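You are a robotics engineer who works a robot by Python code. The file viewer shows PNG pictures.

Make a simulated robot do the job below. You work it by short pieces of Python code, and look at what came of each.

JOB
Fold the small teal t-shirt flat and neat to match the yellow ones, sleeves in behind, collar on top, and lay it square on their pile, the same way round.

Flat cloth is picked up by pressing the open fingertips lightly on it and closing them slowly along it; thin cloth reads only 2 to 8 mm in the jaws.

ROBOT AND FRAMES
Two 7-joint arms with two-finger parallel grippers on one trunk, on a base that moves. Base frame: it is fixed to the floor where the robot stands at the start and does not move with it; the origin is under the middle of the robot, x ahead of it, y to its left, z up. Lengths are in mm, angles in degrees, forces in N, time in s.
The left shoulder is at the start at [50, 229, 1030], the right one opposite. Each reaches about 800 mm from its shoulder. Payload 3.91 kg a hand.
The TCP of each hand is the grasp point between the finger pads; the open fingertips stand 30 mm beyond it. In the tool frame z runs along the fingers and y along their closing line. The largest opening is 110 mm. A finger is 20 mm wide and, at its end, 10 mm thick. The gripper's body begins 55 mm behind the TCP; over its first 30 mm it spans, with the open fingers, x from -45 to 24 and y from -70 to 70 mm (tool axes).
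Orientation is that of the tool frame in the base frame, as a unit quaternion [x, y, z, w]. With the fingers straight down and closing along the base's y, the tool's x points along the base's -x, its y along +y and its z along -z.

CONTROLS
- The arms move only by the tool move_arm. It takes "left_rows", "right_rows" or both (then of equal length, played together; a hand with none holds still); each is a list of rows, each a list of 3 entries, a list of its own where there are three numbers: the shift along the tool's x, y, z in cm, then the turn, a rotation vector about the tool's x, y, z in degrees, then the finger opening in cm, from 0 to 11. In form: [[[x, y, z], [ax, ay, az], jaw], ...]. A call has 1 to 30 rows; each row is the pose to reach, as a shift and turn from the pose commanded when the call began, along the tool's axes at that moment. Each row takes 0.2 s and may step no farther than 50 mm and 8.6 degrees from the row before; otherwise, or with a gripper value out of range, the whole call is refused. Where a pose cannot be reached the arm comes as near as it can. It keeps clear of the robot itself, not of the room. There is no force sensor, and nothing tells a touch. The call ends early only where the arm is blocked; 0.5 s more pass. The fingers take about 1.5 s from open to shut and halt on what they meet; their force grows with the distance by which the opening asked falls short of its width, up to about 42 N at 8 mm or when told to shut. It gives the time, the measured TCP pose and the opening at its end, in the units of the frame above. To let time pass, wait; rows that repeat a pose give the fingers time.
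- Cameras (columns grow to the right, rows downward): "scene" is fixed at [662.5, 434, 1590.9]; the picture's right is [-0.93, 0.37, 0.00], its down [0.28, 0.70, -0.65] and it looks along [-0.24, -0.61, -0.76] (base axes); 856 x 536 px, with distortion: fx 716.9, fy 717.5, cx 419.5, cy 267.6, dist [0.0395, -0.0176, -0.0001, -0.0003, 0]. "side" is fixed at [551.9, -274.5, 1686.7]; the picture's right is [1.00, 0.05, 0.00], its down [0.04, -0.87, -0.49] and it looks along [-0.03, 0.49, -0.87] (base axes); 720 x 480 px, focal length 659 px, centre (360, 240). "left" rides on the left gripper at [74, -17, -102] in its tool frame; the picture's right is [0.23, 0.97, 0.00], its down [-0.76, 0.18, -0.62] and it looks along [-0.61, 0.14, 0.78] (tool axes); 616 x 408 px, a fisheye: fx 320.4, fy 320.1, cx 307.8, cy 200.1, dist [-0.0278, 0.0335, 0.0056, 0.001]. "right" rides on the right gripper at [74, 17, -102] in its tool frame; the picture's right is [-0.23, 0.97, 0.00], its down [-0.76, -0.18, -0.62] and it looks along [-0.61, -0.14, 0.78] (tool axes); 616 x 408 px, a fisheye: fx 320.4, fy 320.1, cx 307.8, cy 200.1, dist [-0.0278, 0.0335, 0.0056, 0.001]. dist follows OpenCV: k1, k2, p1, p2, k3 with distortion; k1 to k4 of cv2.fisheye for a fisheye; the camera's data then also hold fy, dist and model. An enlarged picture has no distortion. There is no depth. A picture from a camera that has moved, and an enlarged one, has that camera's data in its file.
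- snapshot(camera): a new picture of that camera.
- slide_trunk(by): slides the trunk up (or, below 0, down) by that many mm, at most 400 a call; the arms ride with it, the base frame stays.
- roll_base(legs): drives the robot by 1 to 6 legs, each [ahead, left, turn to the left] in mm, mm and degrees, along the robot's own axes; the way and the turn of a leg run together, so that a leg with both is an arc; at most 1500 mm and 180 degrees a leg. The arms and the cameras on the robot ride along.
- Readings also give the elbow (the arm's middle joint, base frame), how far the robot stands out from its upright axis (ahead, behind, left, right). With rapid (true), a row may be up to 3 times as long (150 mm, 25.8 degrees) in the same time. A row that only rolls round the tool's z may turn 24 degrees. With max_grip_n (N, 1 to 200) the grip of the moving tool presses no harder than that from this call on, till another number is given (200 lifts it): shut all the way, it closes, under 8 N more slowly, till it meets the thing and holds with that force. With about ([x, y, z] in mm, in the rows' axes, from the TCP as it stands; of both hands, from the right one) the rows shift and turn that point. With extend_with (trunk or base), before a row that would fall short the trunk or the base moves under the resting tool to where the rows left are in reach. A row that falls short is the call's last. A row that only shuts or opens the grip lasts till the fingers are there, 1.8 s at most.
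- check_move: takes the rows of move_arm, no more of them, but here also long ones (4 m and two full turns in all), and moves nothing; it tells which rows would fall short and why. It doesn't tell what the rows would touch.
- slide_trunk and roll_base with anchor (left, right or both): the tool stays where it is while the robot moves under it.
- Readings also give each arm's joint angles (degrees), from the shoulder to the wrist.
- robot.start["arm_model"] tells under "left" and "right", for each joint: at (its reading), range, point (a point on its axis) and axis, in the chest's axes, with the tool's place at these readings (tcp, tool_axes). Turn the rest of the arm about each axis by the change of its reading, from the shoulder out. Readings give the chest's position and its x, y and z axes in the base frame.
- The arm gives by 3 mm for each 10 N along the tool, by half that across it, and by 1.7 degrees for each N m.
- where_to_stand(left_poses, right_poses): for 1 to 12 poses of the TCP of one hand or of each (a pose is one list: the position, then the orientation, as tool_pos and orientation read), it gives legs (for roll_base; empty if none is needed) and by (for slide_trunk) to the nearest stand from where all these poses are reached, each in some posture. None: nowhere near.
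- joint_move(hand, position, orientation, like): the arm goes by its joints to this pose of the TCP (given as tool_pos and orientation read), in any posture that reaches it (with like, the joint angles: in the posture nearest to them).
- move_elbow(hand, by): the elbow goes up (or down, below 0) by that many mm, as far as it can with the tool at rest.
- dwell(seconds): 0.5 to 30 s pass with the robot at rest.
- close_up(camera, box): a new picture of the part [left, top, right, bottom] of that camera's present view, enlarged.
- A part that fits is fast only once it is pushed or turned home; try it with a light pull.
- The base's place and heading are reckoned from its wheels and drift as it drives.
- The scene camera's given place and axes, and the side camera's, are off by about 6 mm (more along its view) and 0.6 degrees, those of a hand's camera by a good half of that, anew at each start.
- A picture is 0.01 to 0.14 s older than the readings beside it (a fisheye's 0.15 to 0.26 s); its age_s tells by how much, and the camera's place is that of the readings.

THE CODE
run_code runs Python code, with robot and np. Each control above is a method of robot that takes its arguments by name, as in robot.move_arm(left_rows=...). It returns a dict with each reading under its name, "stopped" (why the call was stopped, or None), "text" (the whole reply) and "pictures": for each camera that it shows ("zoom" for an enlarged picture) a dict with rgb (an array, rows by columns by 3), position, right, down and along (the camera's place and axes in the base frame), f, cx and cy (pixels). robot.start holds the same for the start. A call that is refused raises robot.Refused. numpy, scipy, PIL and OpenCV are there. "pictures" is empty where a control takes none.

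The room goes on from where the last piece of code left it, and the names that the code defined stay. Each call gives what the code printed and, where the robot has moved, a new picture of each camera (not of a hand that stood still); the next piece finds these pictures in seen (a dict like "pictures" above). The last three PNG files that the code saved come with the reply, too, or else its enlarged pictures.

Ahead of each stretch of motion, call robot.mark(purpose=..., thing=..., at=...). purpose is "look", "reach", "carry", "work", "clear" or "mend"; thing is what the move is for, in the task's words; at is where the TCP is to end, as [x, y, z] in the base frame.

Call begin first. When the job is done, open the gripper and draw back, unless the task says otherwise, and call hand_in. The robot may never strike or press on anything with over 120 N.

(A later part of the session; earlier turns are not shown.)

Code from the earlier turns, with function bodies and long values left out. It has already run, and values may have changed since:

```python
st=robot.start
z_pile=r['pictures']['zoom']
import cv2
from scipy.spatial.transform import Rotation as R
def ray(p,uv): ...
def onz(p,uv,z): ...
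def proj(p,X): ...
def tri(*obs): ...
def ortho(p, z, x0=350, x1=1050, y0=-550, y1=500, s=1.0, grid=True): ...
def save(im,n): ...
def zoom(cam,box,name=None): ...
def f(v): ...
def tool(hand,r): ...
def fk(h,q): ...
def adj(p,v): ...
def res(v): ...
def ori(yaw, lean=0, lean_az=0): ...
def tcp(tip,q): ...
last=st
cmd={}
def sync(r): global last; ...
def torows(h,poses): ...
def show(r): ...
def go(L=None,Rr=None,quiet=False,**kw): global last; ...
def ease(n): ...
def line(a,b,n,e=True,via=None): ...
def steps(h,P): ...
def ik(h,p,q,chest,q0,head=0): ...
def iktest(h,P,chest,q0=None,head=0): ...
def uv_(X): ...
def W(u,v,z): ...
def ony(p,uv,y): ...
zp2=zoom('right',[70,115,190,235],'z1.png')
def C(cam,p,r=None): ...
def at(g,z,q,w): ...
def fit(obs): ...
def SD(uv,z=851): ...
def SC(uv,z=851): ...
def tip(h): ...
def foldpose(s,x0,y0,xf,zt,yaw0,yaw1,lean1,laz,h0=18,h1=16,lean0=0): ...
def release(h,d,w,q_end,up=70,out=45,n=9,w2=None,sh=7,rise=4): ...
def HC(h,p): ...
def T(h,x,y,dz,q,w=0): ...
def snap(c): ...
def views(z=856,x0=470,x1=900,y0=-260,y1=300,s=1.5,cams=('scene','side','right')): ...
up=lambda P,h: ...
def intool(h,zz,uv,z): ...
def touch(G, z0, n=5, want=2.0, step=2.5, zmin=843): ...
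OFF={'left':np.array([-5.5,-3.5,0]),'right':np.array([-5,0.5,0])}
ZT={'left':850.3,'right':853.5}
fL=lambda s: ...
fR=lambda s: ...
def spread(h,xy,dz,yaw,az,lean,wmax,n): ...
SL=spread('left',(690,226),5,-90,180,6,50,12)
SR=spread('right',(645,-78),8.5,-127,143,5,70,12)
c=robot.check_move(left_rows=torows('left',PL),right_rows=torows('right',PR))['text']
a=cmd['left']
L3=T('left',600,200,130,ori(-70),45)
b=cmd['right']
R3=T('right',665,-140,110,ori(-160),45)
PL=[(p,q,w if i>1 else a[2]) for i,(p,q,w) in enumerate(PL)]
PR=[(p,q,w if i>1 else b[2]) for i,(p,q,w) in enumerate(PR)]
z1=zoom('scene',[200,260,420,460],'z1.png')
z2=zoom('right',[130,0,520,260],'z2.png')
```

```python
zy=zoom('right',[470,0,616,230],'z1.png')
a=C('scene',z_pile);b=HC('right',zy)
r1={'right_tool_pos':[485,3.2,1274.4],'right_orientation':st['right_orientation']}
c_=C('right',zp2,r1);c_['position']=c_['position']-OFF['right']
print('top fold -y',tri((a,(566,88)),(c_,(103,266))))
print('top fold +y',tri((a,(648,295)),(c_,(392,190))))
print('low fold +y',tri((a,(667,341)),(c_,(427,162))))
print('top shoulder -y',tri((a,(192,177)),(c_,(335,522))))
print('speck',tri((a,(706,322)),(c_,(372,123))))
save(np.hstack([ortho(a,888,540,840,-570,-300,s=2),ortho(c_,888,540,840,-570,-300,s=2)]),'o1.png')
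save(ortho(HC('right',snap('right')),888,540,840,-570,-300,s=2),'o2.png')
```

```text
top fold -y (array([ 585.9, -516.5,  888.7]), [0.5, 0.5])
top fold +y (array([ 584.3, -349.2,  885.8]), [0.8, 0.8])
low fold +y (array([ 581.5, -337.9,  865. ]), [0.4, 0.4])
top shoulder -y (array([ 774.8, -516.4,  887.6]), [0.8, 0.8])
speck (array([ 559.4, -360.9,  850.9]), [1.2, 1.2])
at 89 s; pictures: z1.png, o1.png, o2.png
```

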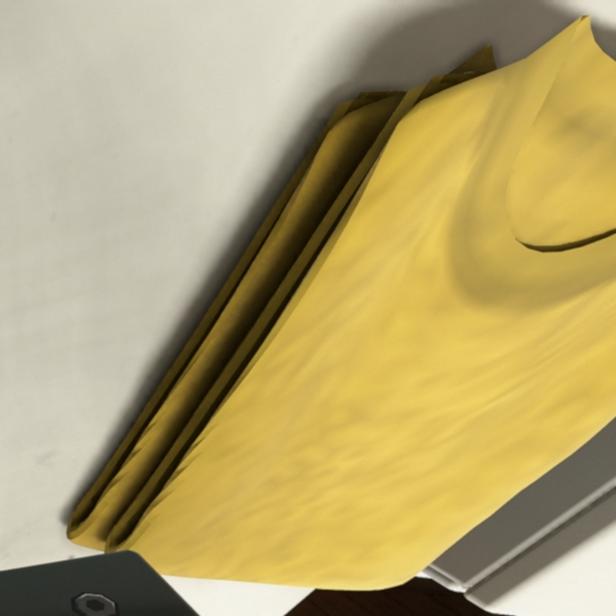

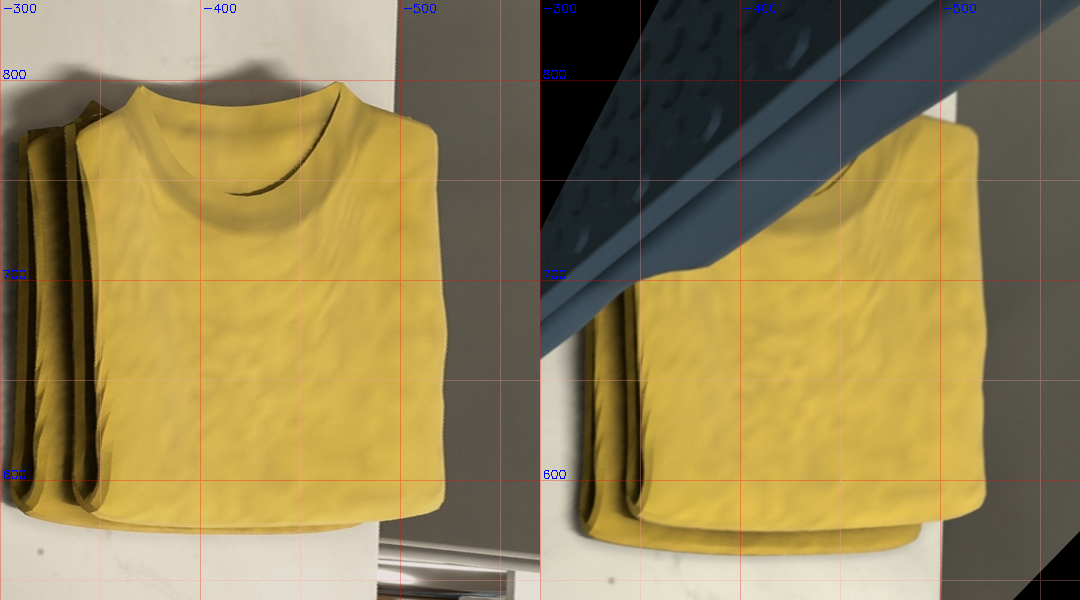

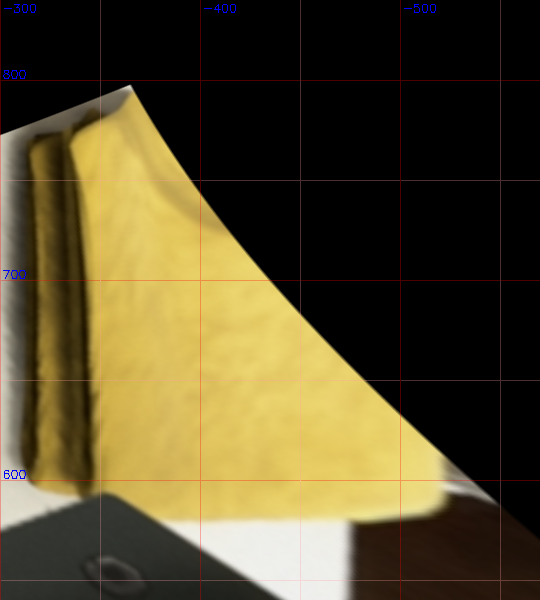

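```python
def P_(t,q): return (tcp(t,q),q,0)
print('pinch')
jl=iktest('left',[P_((594,196,980),ori(-70)),P_((545,-153,856),ori(0))],(148,-240,1130))
jr=iktest('right',[P_((660,-140,963),ori(-160)),P_((672,-150,858),ori(-180))],(148,-240,1130))
for h,j in(('left',jl),('right',jr)):
    pts=fk(h,j)[2];print(h,(pts[3]+[148,-240,1130]).round(),(pts[5]+[148,-240,1130]).round())
print('hang')
def pair(c,yaw,lean,z,laz=0,d=63.5):
    a=np.radians(yaw);u=np.array([np.cos(a),np.sin(a),0]);c=np.array([c[0],c[1],z])
    return P_(c-u*d,ori(yaw,lean,laz)),P_(c+u*d,ori(yaw-180,lean,laz))
seq=[pair((608,-170),-15,0,1000),pair((610,-200),-50,10,1150),pair((620,-240),-90,25,1260)]
jl=iktest('left',[s_[0] for s_ in seq],(148,-240,1130),jl);jr=iktest('right',[s_[1] for s_ in seq],(148,-240,1130),jr)
print('lay')
seq=[pair((620,-430),-90,25,1330),pair((790,-430),-90,35,1290),pair((690,-430),-90,20,1180),pair((590,-430),-90,0,1080),pair((660,-430),-90,0,1000),pair((730,-430),-90,-12,920)]
jl=iktest('left',[s_[0] for s_ in seq],(148,-430,1200),jl);jr=iktest('right',[s_[1] for s_ in seq],(148,-430,1200),jr)
```

```text
pinch
left [ 594.  196. 1010.] [ 110.   72. -102.   92.   96.  -96.  -50.] 0.0
left [ 545. -153.  886.] [  90.   32. -100.  111.   86.  -81.   80.] 0.0
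right [ 660. -140.  993.] [ 105.  -12. -106.   50.  -67.   85.   39.] 0.0
right [ 672. -150.  888.] [  93.  -12. -109.   48.  -75.   78.   57.] 0.0
left [ 472.  134. 1126.] [ 545. -153. 1076.]
right [ 498. -388. 1138.] [ 672. -150. 1078.]
hang
left [ 547. -154. 1030.] [103.  32. -88. 109. 103. -95.  63.] 0.0
left [ 564. -151. 1180.] [ 120.   29.  -83.   98.  110. -103.   22.] 0.0
left [ 607. -176. 1287.] [ 131.   19.  -85.   80.  104. -103.  -27.] 0.0
right [ 669. -186. 1030.] [ 108.   -4. -103.   56.  -67.   88.   73.] 0.0
right [ 646. -249. 1180.] [ 127.    8. -102.   69.  -62.   93.  108.] 0.0
right [ 607. -304. 1287.] [ 144.   19. -104.   80.  -62.   92.  148.] 0.0
lay
left [ 607. -366. 1357.] [ 132.   19.  -85.   80.  104. -103.  -27.] 0.0
left [ 773. -366. 1315.] [122.   9. -94.  53.  90. -85. -46.] 0.0
left [ 680. -366. 1208.] [118.  20. -95.  82.  98. -89. -28.] 0.0
left [ 590. -366. 1110.] [110.  25. -97.  96. 108. -89. -20.] 0.0
left [ 660. -366. 1030.] [ 101.   19. -102.   81.  102.  -83.  -30.] 0.0
left [ 736. -366.  949.] [  86.   -4. -102.   25.  105.  -92.  -62.] 0.0
right [ 607. -494. 1357.] [ 144.   19. -104.   80.  -62.   92.  148.] 0.0
right [ 773. -494. 1315.] [ 129.    7. -111.   53.  -74.   77.  133.] 0.0
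right [ 680. -494. 1208.] [ 130.   17. -113.   82.  -69.   77.  149.] 0.0
right [ 590. -494. 1110.] [ 123.   21. -114.   96.  -60.   77.  155.] 0.0
right [ 660. -494. 1030.] [ 111.   15. -119.   81.  -65.   72.  146.] 0.0
right [ 736. -494.  949.] [  89.   -5. -117.   25.  -60.   89.  117.] 0.0
at 89 s; pictures: none, as the robot has not moved
```

```python
robot.mark(purpose='reach',thing='both shoulders of the teal t-shirt',at=[672,-150,888])
r=robot.roll_base(legs=[[-20,-365,0]],anchor='both');sync(r);show(r)
wL=wR=40.
qL,qR=ori(0,3,90),ori(-180,3,90)
gL,gR=np.array([551,-151,0]),np.array([676,-151,0])
hL,hR=T('left',gL[0],gL[1],45,qL,wL),T('right',gR[0],gR[1],45,qR,wR)
PL=line(cmd['left'],hL,16,via=hL[0]+[0,90,85]);PR=line(cmd['right'],hR,16)
c=robot.check_move(left_rows=torows('left',PL+[T('left',gL[0],gL[1],3,qL,wL)]),right_rows=torows('right',PR+[T('right',gR[0],gR[1],3,qR,wR)]))['text'];print(c,steps('left',PL),steps('right',PR))
```

```text
left tcp [ 595.9  193.6 1010.2] err [0. 0. 0.] rot 0.0 w 45.2 j [108.5, 71.6, -100.9, 91.9, 96.0, -96.4, -49.9] elb [309.9, 279.1, 1164.0]
right tcp [ 660.3 -142.   993.1] err [0. 0. 0.] rot 0.0 w 45.2 j [106.1, -11.9, -109.3, 50.1, -63.3, 83.5, 38.0] elb [484.8, -385.0, 1206.8]
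t 96.5 stopped None base [147.7, -240.7, -0.3] chest [145.8, -237.5, 1130.9]
every row is in reach (np.float64(32.8), np.float64(5.8)) (np.float64(5.5), np.float64(1.6))
at 96 s; pictures: scene, side
```

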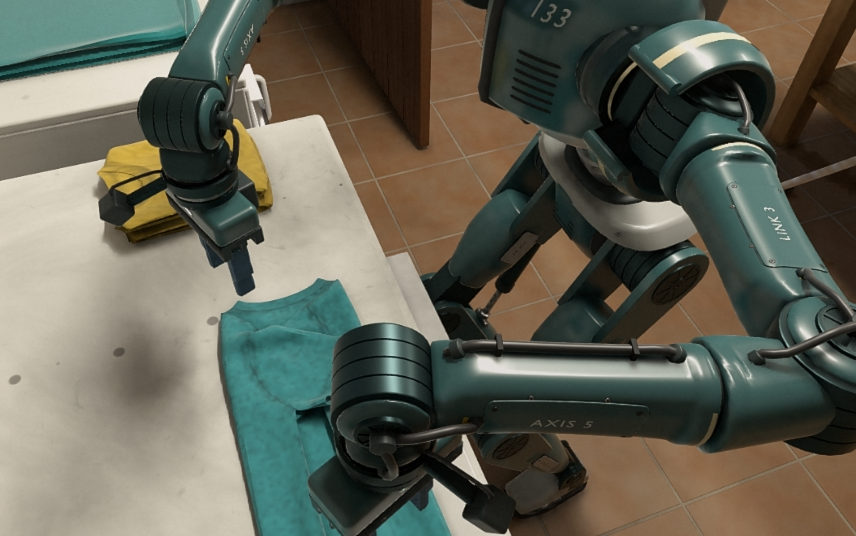

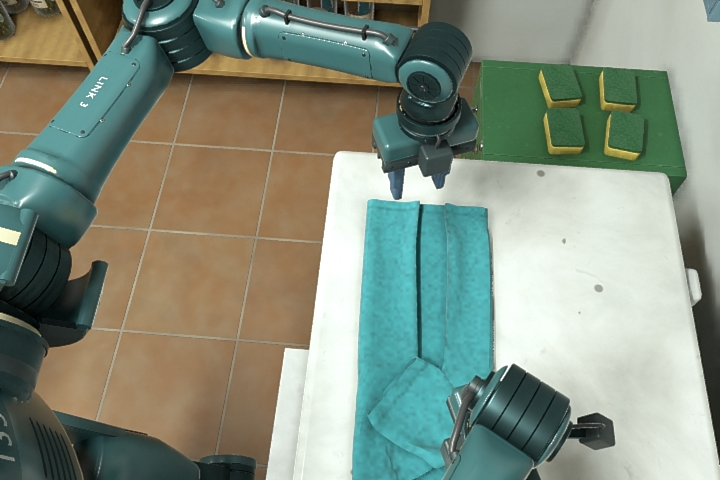

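```python
r=go(PL,PR)
zl=zoom('left',[180,20,440,230],'z1.png');zr=zoom('right',[180,20,440,230],'z2.png')
```

```text
left tcp [ 545.7 -155.7  925.2] err [ 0.2  0.4 -0.1] rot 0.3 w 40.3 j [99.6, 28.3, -104.0, 109.7, 94.5, -81.4, 80.2] elb [476.0, 120.0, 1173.8]
right tcp [ 671.  -152.   928.3] err [ 0.   0.1 -0.2] rot 0.4 w 39.9 j [100.2, -9.9, -113.5, 51.8, -64.5, 74.9, 56.1] elb [493.9, -396.1, 1177.0]
t 100.2 stopped None base [147.6, -240.6, -0.3] chest [145.8, -237.3, 1131.6]
at 100 s; pictures: scene, right, left, side, z1.png, z2.png
```

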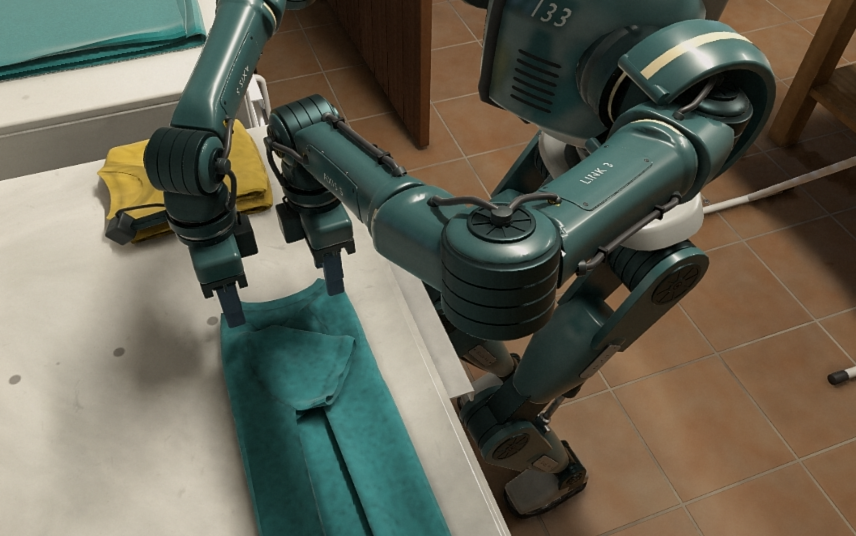

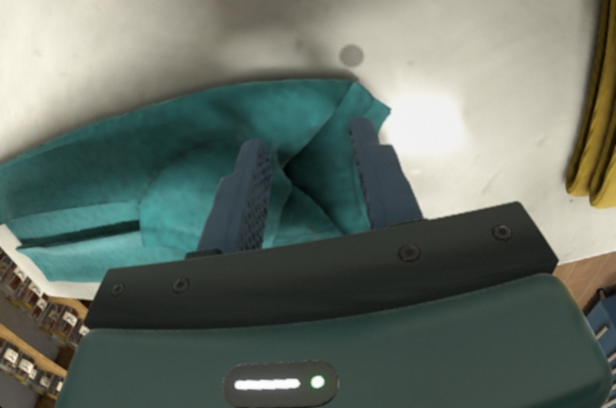

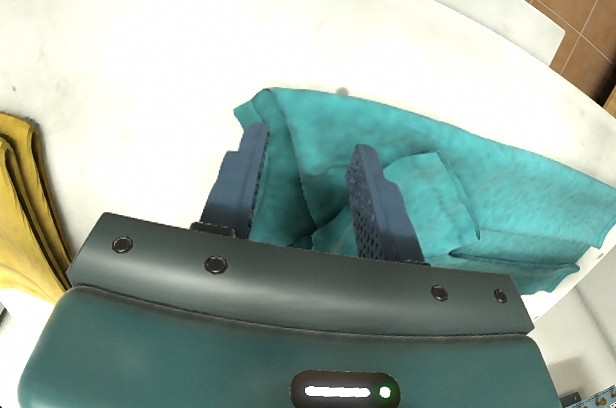

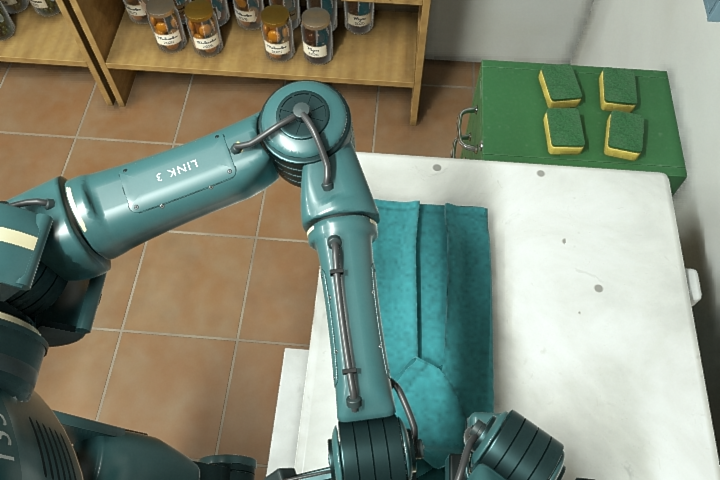

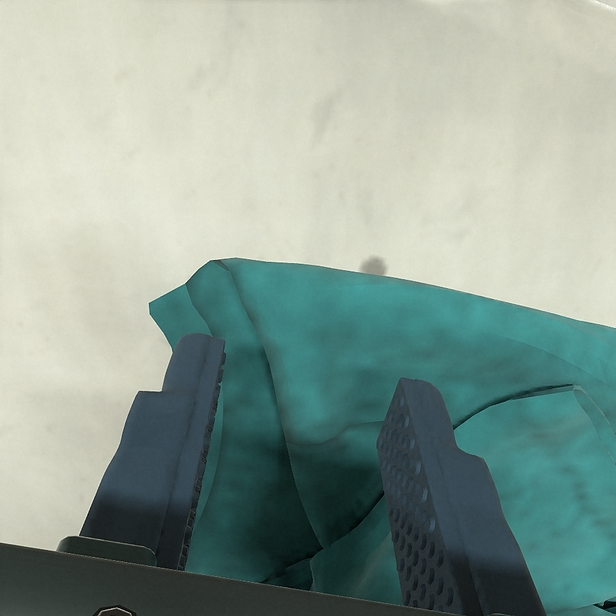

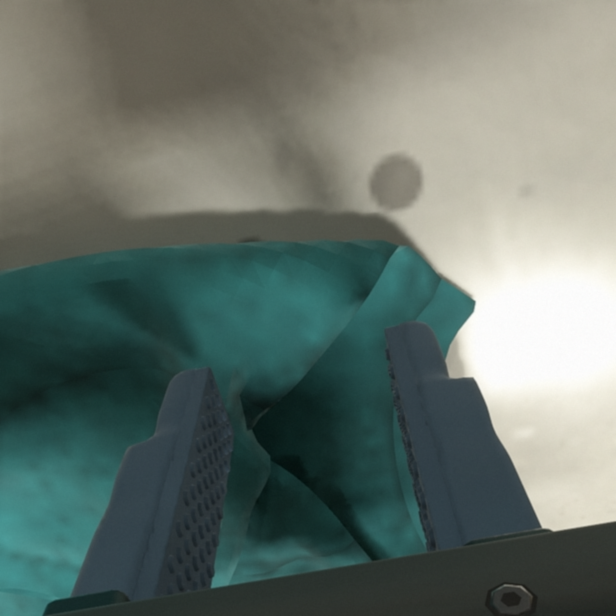

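```python
print('dot',SC((212,321),849).round(1),onz(C('right',zr),[(396,181)],852).round(1))
print('collar pts',onz(C('left',zl),[(149,305),(215,260)],855).round(1),onz(C('right',zr),[(475,302),(403,247)],857).round(1))
p=S_=seen['scene'];print(SC([(319,279),(337,280),(238,302),(221,314)],854).round(1))
def plan(h,zz,z,g,q,w,x0,x1,y0,y1,s=4):
    im=ortho(C(h,zz),z,x0,x1,y0,y1,s=s)
    for sg in(-1,1):
        c=np.array([g[0],g[1],z])+q.apply([(-10,sg*w/2,0),(10,sg*w/2,0),(10,sg*(w/2+10),0),(-10,sg*(w/2+10),0)])
        cv2.polylines(im,[np.stack([(y1-c[:,1])*s,(x1-c[:,0])*s],1).astype(np.int32)],True,(255,255,0),1)
    return im
save(np.hstack([plan('left',zl,857,tip('left'),qL,40,500,620,-210,-90),plan('right',zr,860,tip('right'),qR,40,600,720,-210,-90)]),'o1.png')
```

```text
dot [[ 702.3 -176.6  849. ]] [[ 698.6 -178.7  852. ]]
collar pts [[ 549.2 -196.1  855. ]
 [ 532.8 -179.9  855. ]] [[ 663.7 -196.   857. ]
 [ 683.2 -178.1  857. ]]
[[ 557.2 -188.5  854. ]
 [ 535.6 -177.9  854. ]
 [ 665.1 -190.3  854. ]
 [ 689.3 -179.3  854. ]]
at 100 s; pictures: o1.png
```

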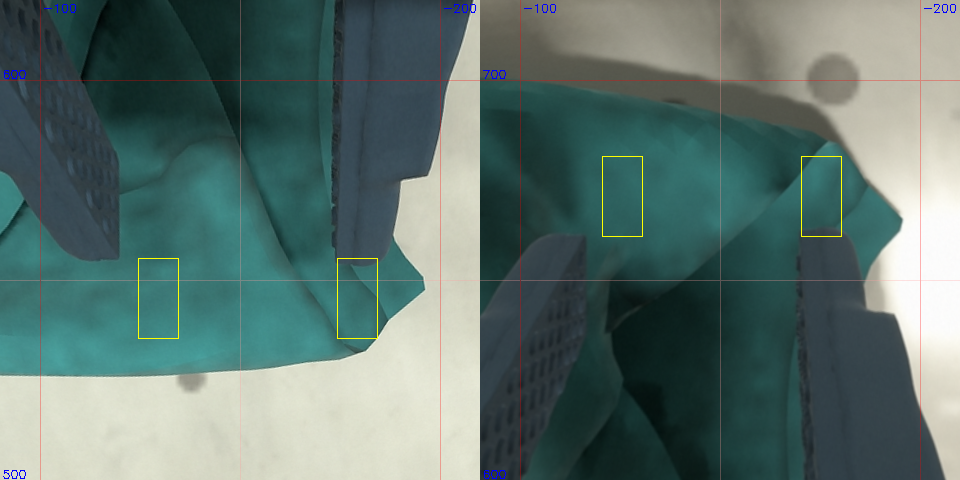

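```python
OFF={'left':np.array([-5,-4,0]),'right':np.array([-3.5,-3,0])}
qL,qR=ori(0,4,90),ori(-180,4,90);wL=wR=42.
gL2=tip('left')+[0,2,0];gR2=tip('right')+[1,1,0]
zc_=touch({'left':(gL2,qL,wL),'right':(gR2,qR,wR)},{'left':854.,'right':857.},n=6);print(zc_)
zoom('left',[200,60,420,230],'z1.png');zoom('right',[200,50,420,220],'z2.png');show(last)
```

```text
{'left': 854.0, 'right': 857.0} {'left': 0.17, 'right': 0.57}
{'left': 851.5, 'right': 854.5} {'left': 1.67, 'right': 2.37}
{'left': 853.17, 'right': 856.87}
left tcp [ 545.8 -154.6  883.1] err [ 0.3 -0.   1.7] rot 0.3 w 41.0 j [96.2, 27.0, -108.1, 108.7, 89.6, -77.6, 81.2] elb [480.9, 114.0, 1156.1]
right tcp [ 671.8 -151.6  886.8] err [-0.2 -0.   2.4] rot 0.3 w 41.8 j [95.6, -10.1, -115.2, 50.8, -66.3, 70.8, 55.6] elb [497.2, -395.0, 1152.9]
t 102.4 stopped None base [147.6, -240.6, -0.3] chest [145.1, -237.1, 1131.4]
at 102 s; pictures: scene, right, left, side, z1.png, z2.png
```

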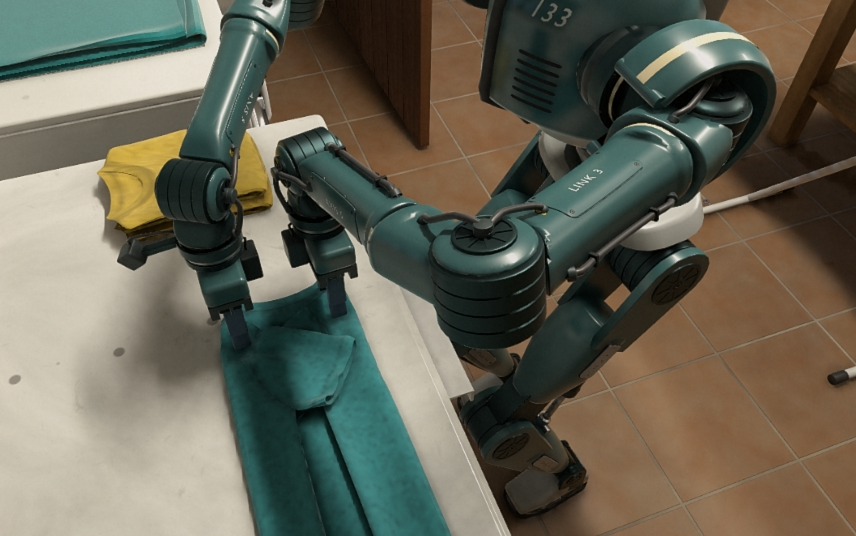

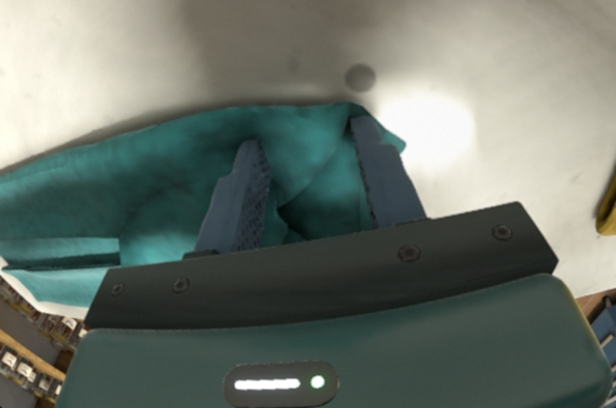

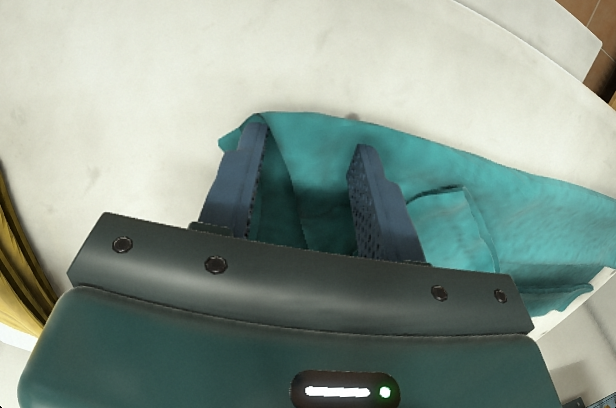

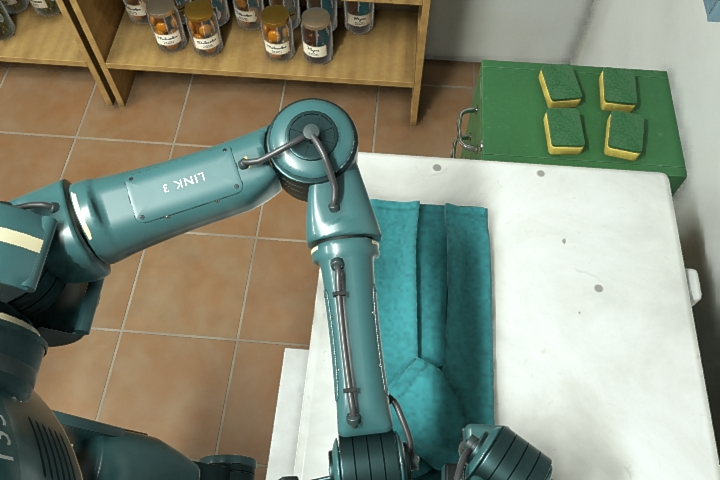

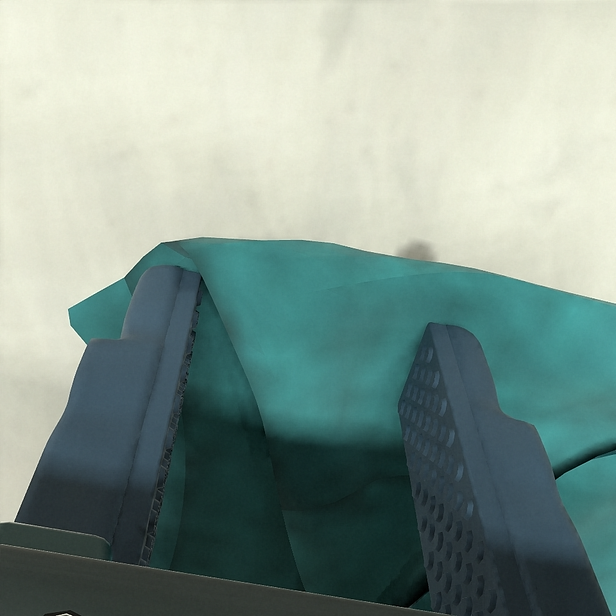

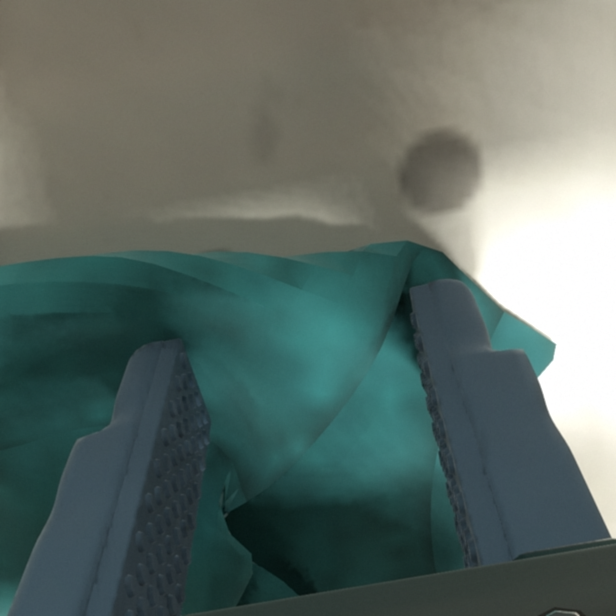

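```python
robot.mark(purpose='work',thing='pinch both shoulders of the teal t-shirt',at=cmd['right'][0].tolist())
n=10
PL=[at(gL2,851.3+0.06*i,qL,wL*(1-(i+1)/n)) for i in range(n)];PR=[at(gR2,854.7+0.06*i,qR,wR*(1-(i+1)/n)) for i in range(n)]
r=go(PL+PL[-1:],PR+PR[-1:])
zoom('left',[200,60,420,230],'z1.png');zoom('right',[200,50,420,220],'z2.png');zoom('scene',[200,260,400,440],'z3.png');
```

```text
left tcp [ 546.  -154.7  883. ] err [ 0.5 -0.1  1.2] rot 0.3 w 6.8 j [96.1, 26.9, -107.9, 108.7, 89.6, -77.8, 81.2] elb [481.0, 113.8, 1155.0]
right tcp [ 671.6 -151.2  886.3] err [-0.4  0.4  1.1] rot 0.3 w 4.2 j [95.7, -10.1, -115.2, 51.0, -66.4, 70.7, 55.9] elb [497.0, -395.1, 1152.0]
t 111.4 stopped None base [147.6, -240.6, -0.3] chest [145.4, -237.1, 1131.3]
at 111 s; pictures: scene, right, left, side, z1.png, z2.png, z3.png
```

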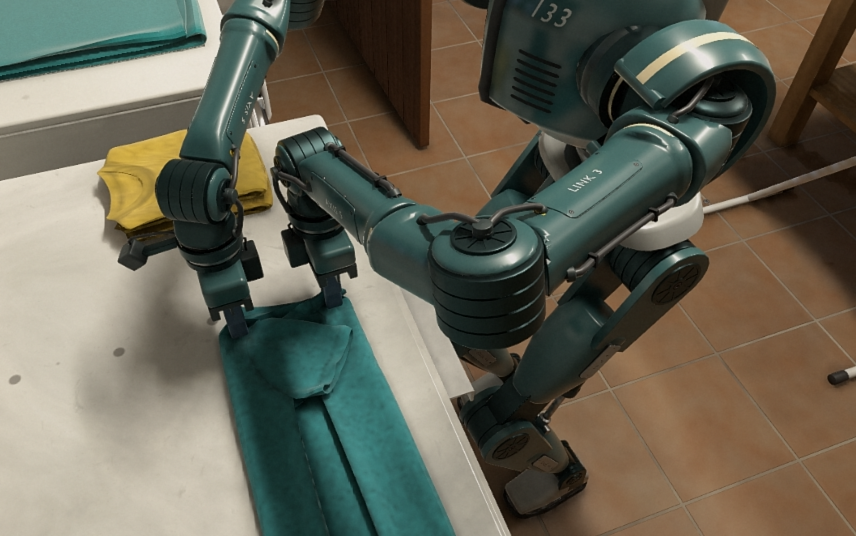

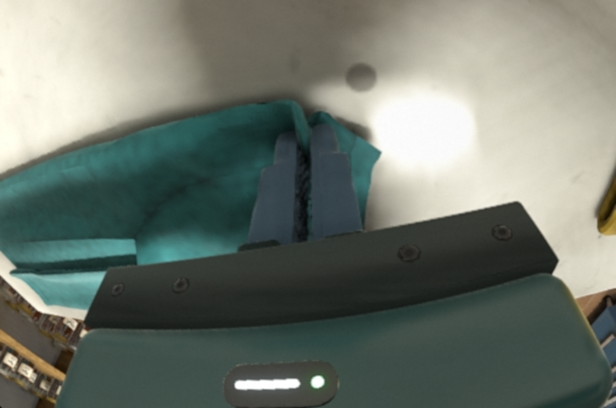

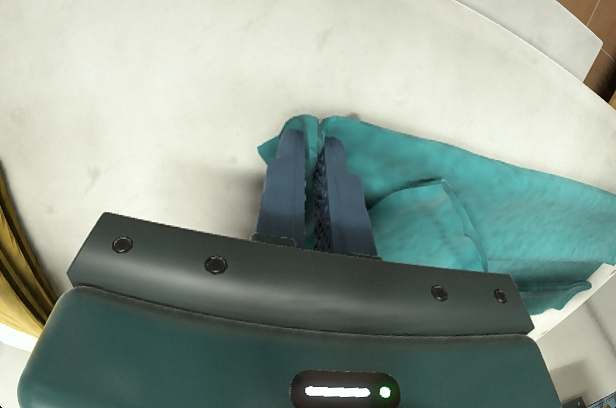

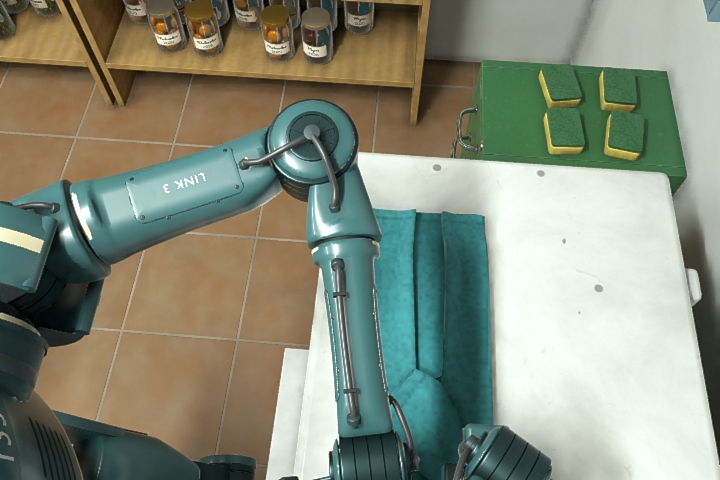

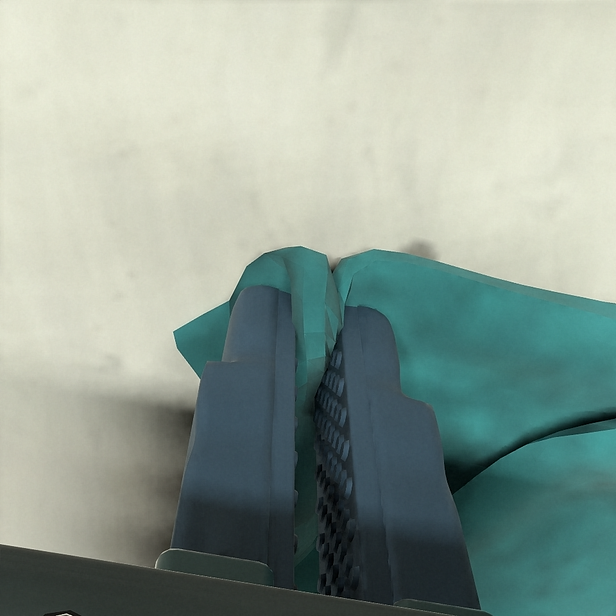

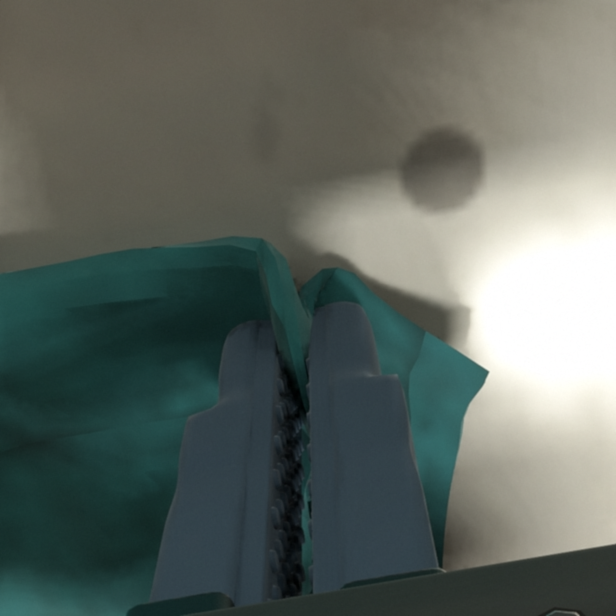

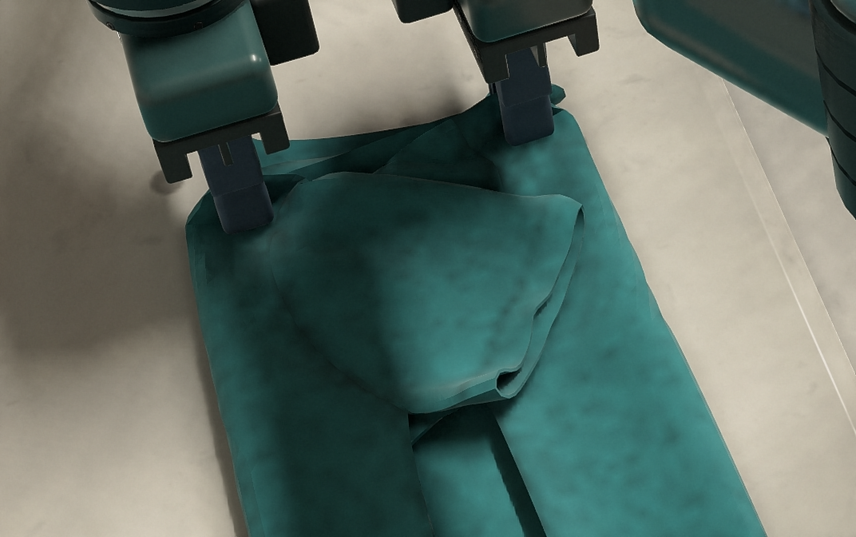

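```python
tl,tr=tip('left'),tip('right');c0=(tl+tr)/2;dv=(tr-tl)/2;print(c0,dv)
def pair(c,yaw,lean,half=None):
    # c: midpoint of the fingertips (told); lean: toward the strip's back side
    Ry=R.from_euler('z',yaw,degrees=True);c=np.array(c,float);d=Ry.apply([dv[0],dv[1],0])
    dz=np.array([0,0,1.6])
    return P_(c-d-dz,ori(yaw,lean,90+yaw)),P_(c+d+dz,ori(yaw-180,lean,90+yaw))
def pairs(keys,n,e=True):
    from scipy.interpolate import PchipInterpolator
    K=np.array(keys,float);d=np.r_[0,np.cumsum(np.linalg.norm(np.diff(K*[1,1,1,2.5,2.5],axis=0),axis=1))];f=PchipInterpolator(d/d[-1],K)
    out=[pair(k[:3],k[3],k[4]) for k in f(ease(n) if e else np.arange(1,n+1)/n)]
    global state_;state_=K[-1]
    return [o[0] for o in out],[o[1] for o in out]
PL,PR=pairs([[*c0,0,4],[c0[0],c0[1]+8,930,0,4],[c0[0],c0[1]+5,1090,-8,8]],16)
c=robot.check_move(left_rows=torows('left',PL),right_rows=torows('right',PR))['text'];print(c,steps('left',PL),steps('right',PR))
if c.startswith('every'):
    robot.mark(purpose='carry',thing='teal t-shirt to the yellow pile',at=[790,-494,1320])
    r=go(PL,PR)
```

```text
[ 608.75 -151.    853.54] [63.25  1.5   1.7 ]
every row is in reach (np.float64(19.5), np.float64(1.3)) (np.float64(19.5), np.float64(1.3))
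left tcp [ 545.3 -142.8 1118.2] err [-0.   0.   0.1] rot 0.4 w 6.5 j [118.5, 27.2, -91.8, 101.1, 113.9, -103.1, 66.8] elb [448.0, 115.0, 1266.1]
right tcp [ 670.8 -156.8 1121.4] err [-0.2  0.7  0.1] rot 0.6 w 4.2 j [116.0, -8.3, -102.4, 44.2, -56.5, 91.1, 59.4] elb [470.0, -403.0, 1260.2]
t 115.0 stopped None base [147.6, -240.6, -0.3] chest [145.8, -237.2, 1130.4]
at 115 s; pictures: scene, right, left, side
```

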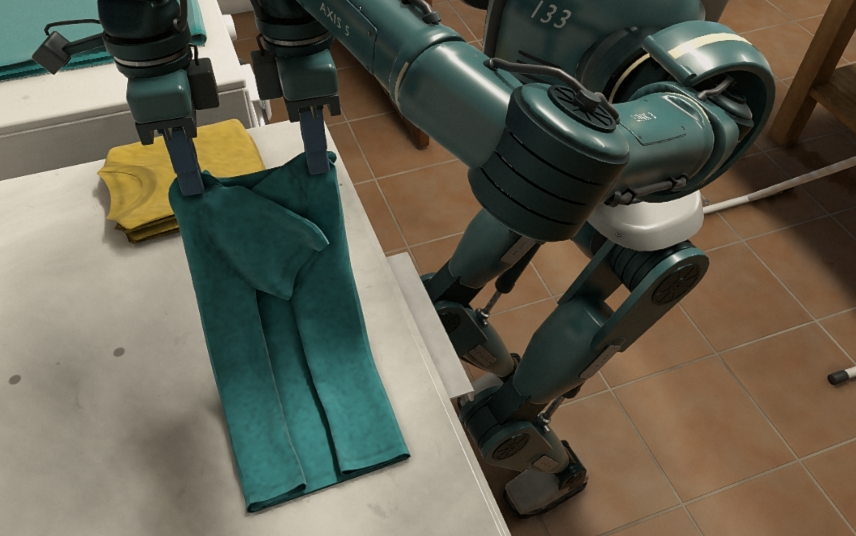

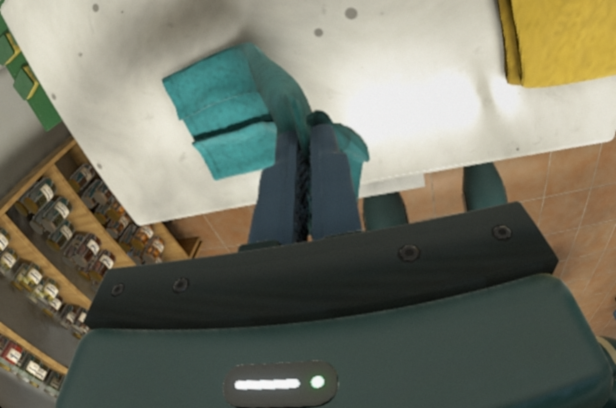

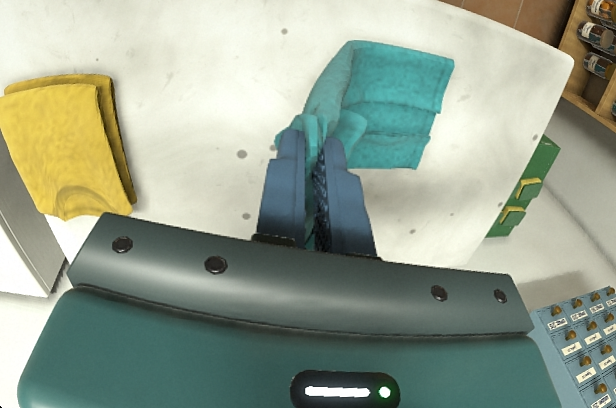

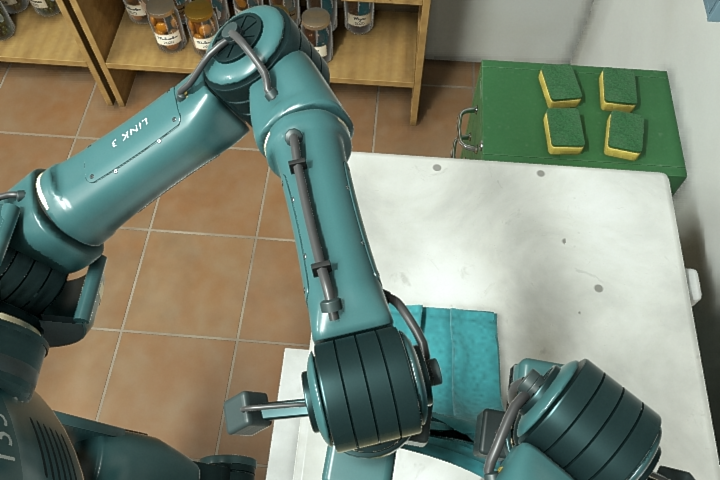

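```python
def resync(r):
    global c_now
    sync(r);c_now=(tip('left')+tip('right'))/2;print(c_now,tip('right')-tip('left'))
r=robot.slide_trunk(by=100);resync(r)
PL,PR=pairs([[*c_now,-8,8],[612,-175,1265,-30,14],[650,-240,1305,-90,25]],22)
c=robot.check_move(left_rows=torows('left',PL),right_rows=torows('right',PR))['text'];print(c,steps('left',PL),steps('right',PR))
if c.startswith('every'):
    r=go(PL,PR)
```

```text
[ 609.47831361 -145.78226809 1188.82425987] [124.82150391 -15.12406542   3.70739116]
every row is in reach (np.float64(10.8), np.float64(5.4)) (np.float64(13.1), np.float64(5.4))
left tcp [ 634.9 -178.6 1331.3] err [-0.9 -1.8  0.7] rot 0.3 w 4.6 j [130.5, 20.4, -94.7, 83.7, 104.3, -92.6, -26.6] elb [423.9, 80.0, 1423.0]
right tcp [ 637.4 -302.9 1334.3] err [-1.4  0.4  0.5] rot 0.5 w 3.8 j [145.7, 16.6, -117.0, 83.3, -58.4, 78.1, 146.4] elb [371.9, -539.0, 1476.1]
t 122.4 stopped None base [147.6, -240.6, -0.3] chest [145.7, -237.3, 1231.1]
at 123 s; pictures: scene, right, left, side
```

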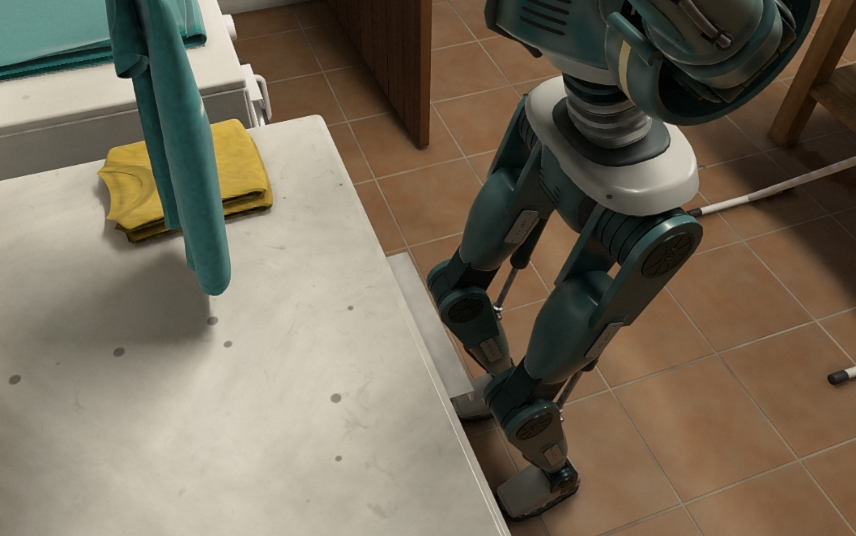

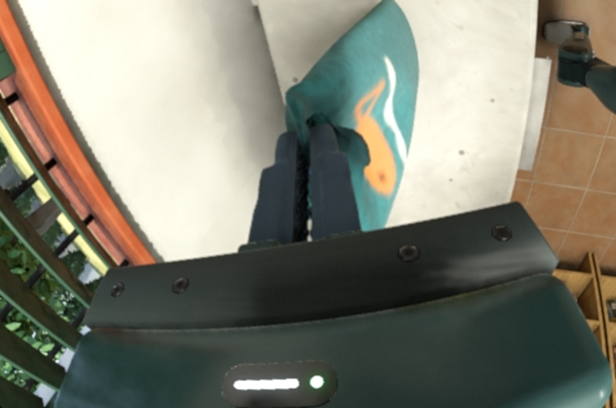

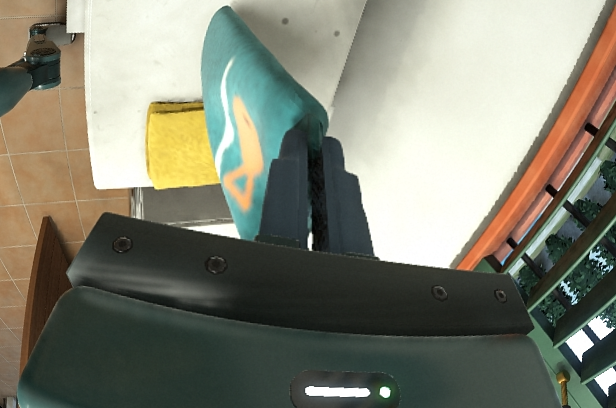

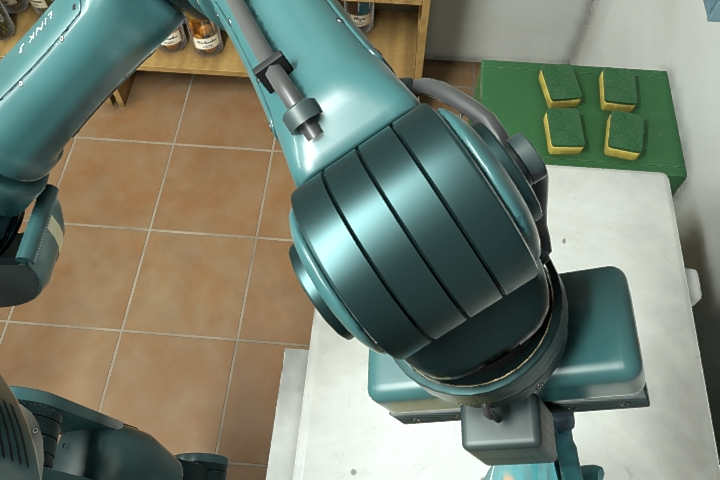

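```python
z1=zoom('scene',[80,0,300,310],'z1.png');z2=zoom('left',[170,0,350,200],'z2.png');z3=zoom('right',[260,0,440,220],'z3.png')
sC=C('scene',seen['scene'])
print(tri((sC,(214,295)),(HC('left',seen['left']),(226,7))),ony(sC,[(214,295)],-155).round(),ony(sC,[(168,230)],-225).round())
```

```text
(array([ 687.3, -156.3,  918.2]), [1.8, 1.8]) [[ 689. -155.  921.]] [[ 717. -225.  974.]]
at 124 s; pictures: z1.png, z2.png, z3.png
```

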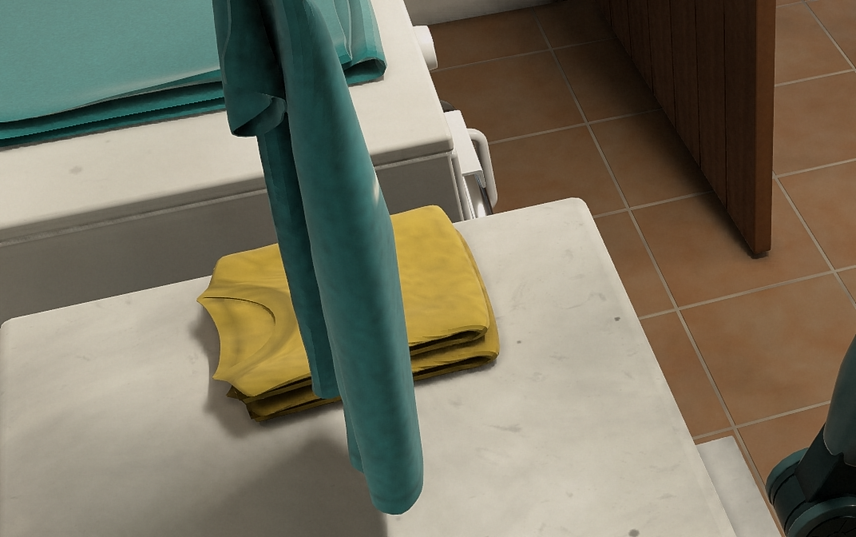

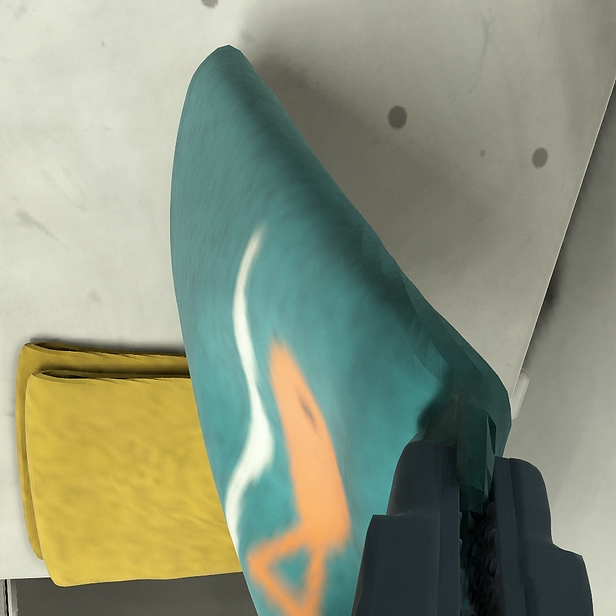

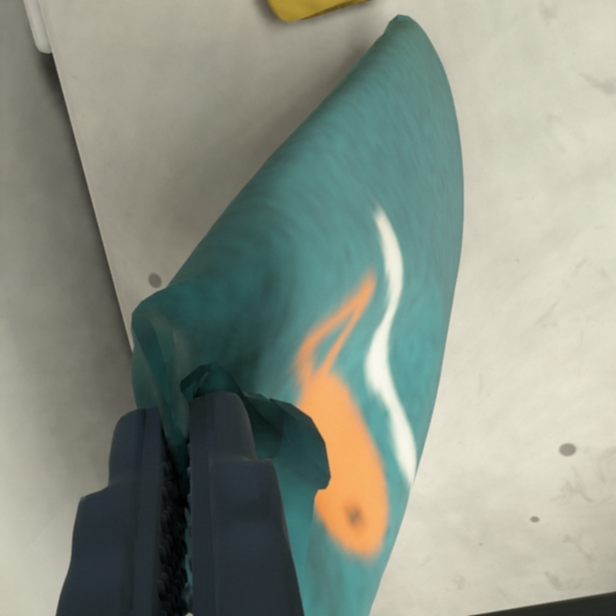

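```python
print(onz(HC('right',z3),[(400,16)],918).round())
r=robot.roll_base(legs=[[0,-188,0]]);resync(r);show(r)
z1=zoom('scene',[60,0,300,260],'z1.png');z2=zoom('left',[110,0,350,200],'z2.png');z3=zoom('right',[260,0,500,220],'z3.png')
```

```text
[[ 693. -331.  918.]]
[ 647.97464105 -392.67488622 1305.65593621] [   2.51209726 -124.12460836    2.65264034]
left tcp [ 634.  -330.7 1331.5] err [0. 0. 0.] rot 0.0 w 4.6 j [130.5, 20.3, -94.6, 83.7, 104.1, -92.6, -26.9] elb [423.9, -71.9, 1423.0]
right tcp [ 636.4 -454.7 1334.1] err [0. 0. 0.] rot 0.0 w 3.8 j [145.7, 16.6, -117.0, 83.3, -58.4, 78.1, 146.3] elb [369.8, -690.2, 1475.9]
t 131.1 stopped stopped in leg 1: the robot was blocked; the commanded pose is now the measured one base [142.0, -391.9, -0.6] chest [144.7, -388.0, 1231.2]
at 133 s; pictures: scene, right, left, side, z1.png, z2.png, z3.png
```

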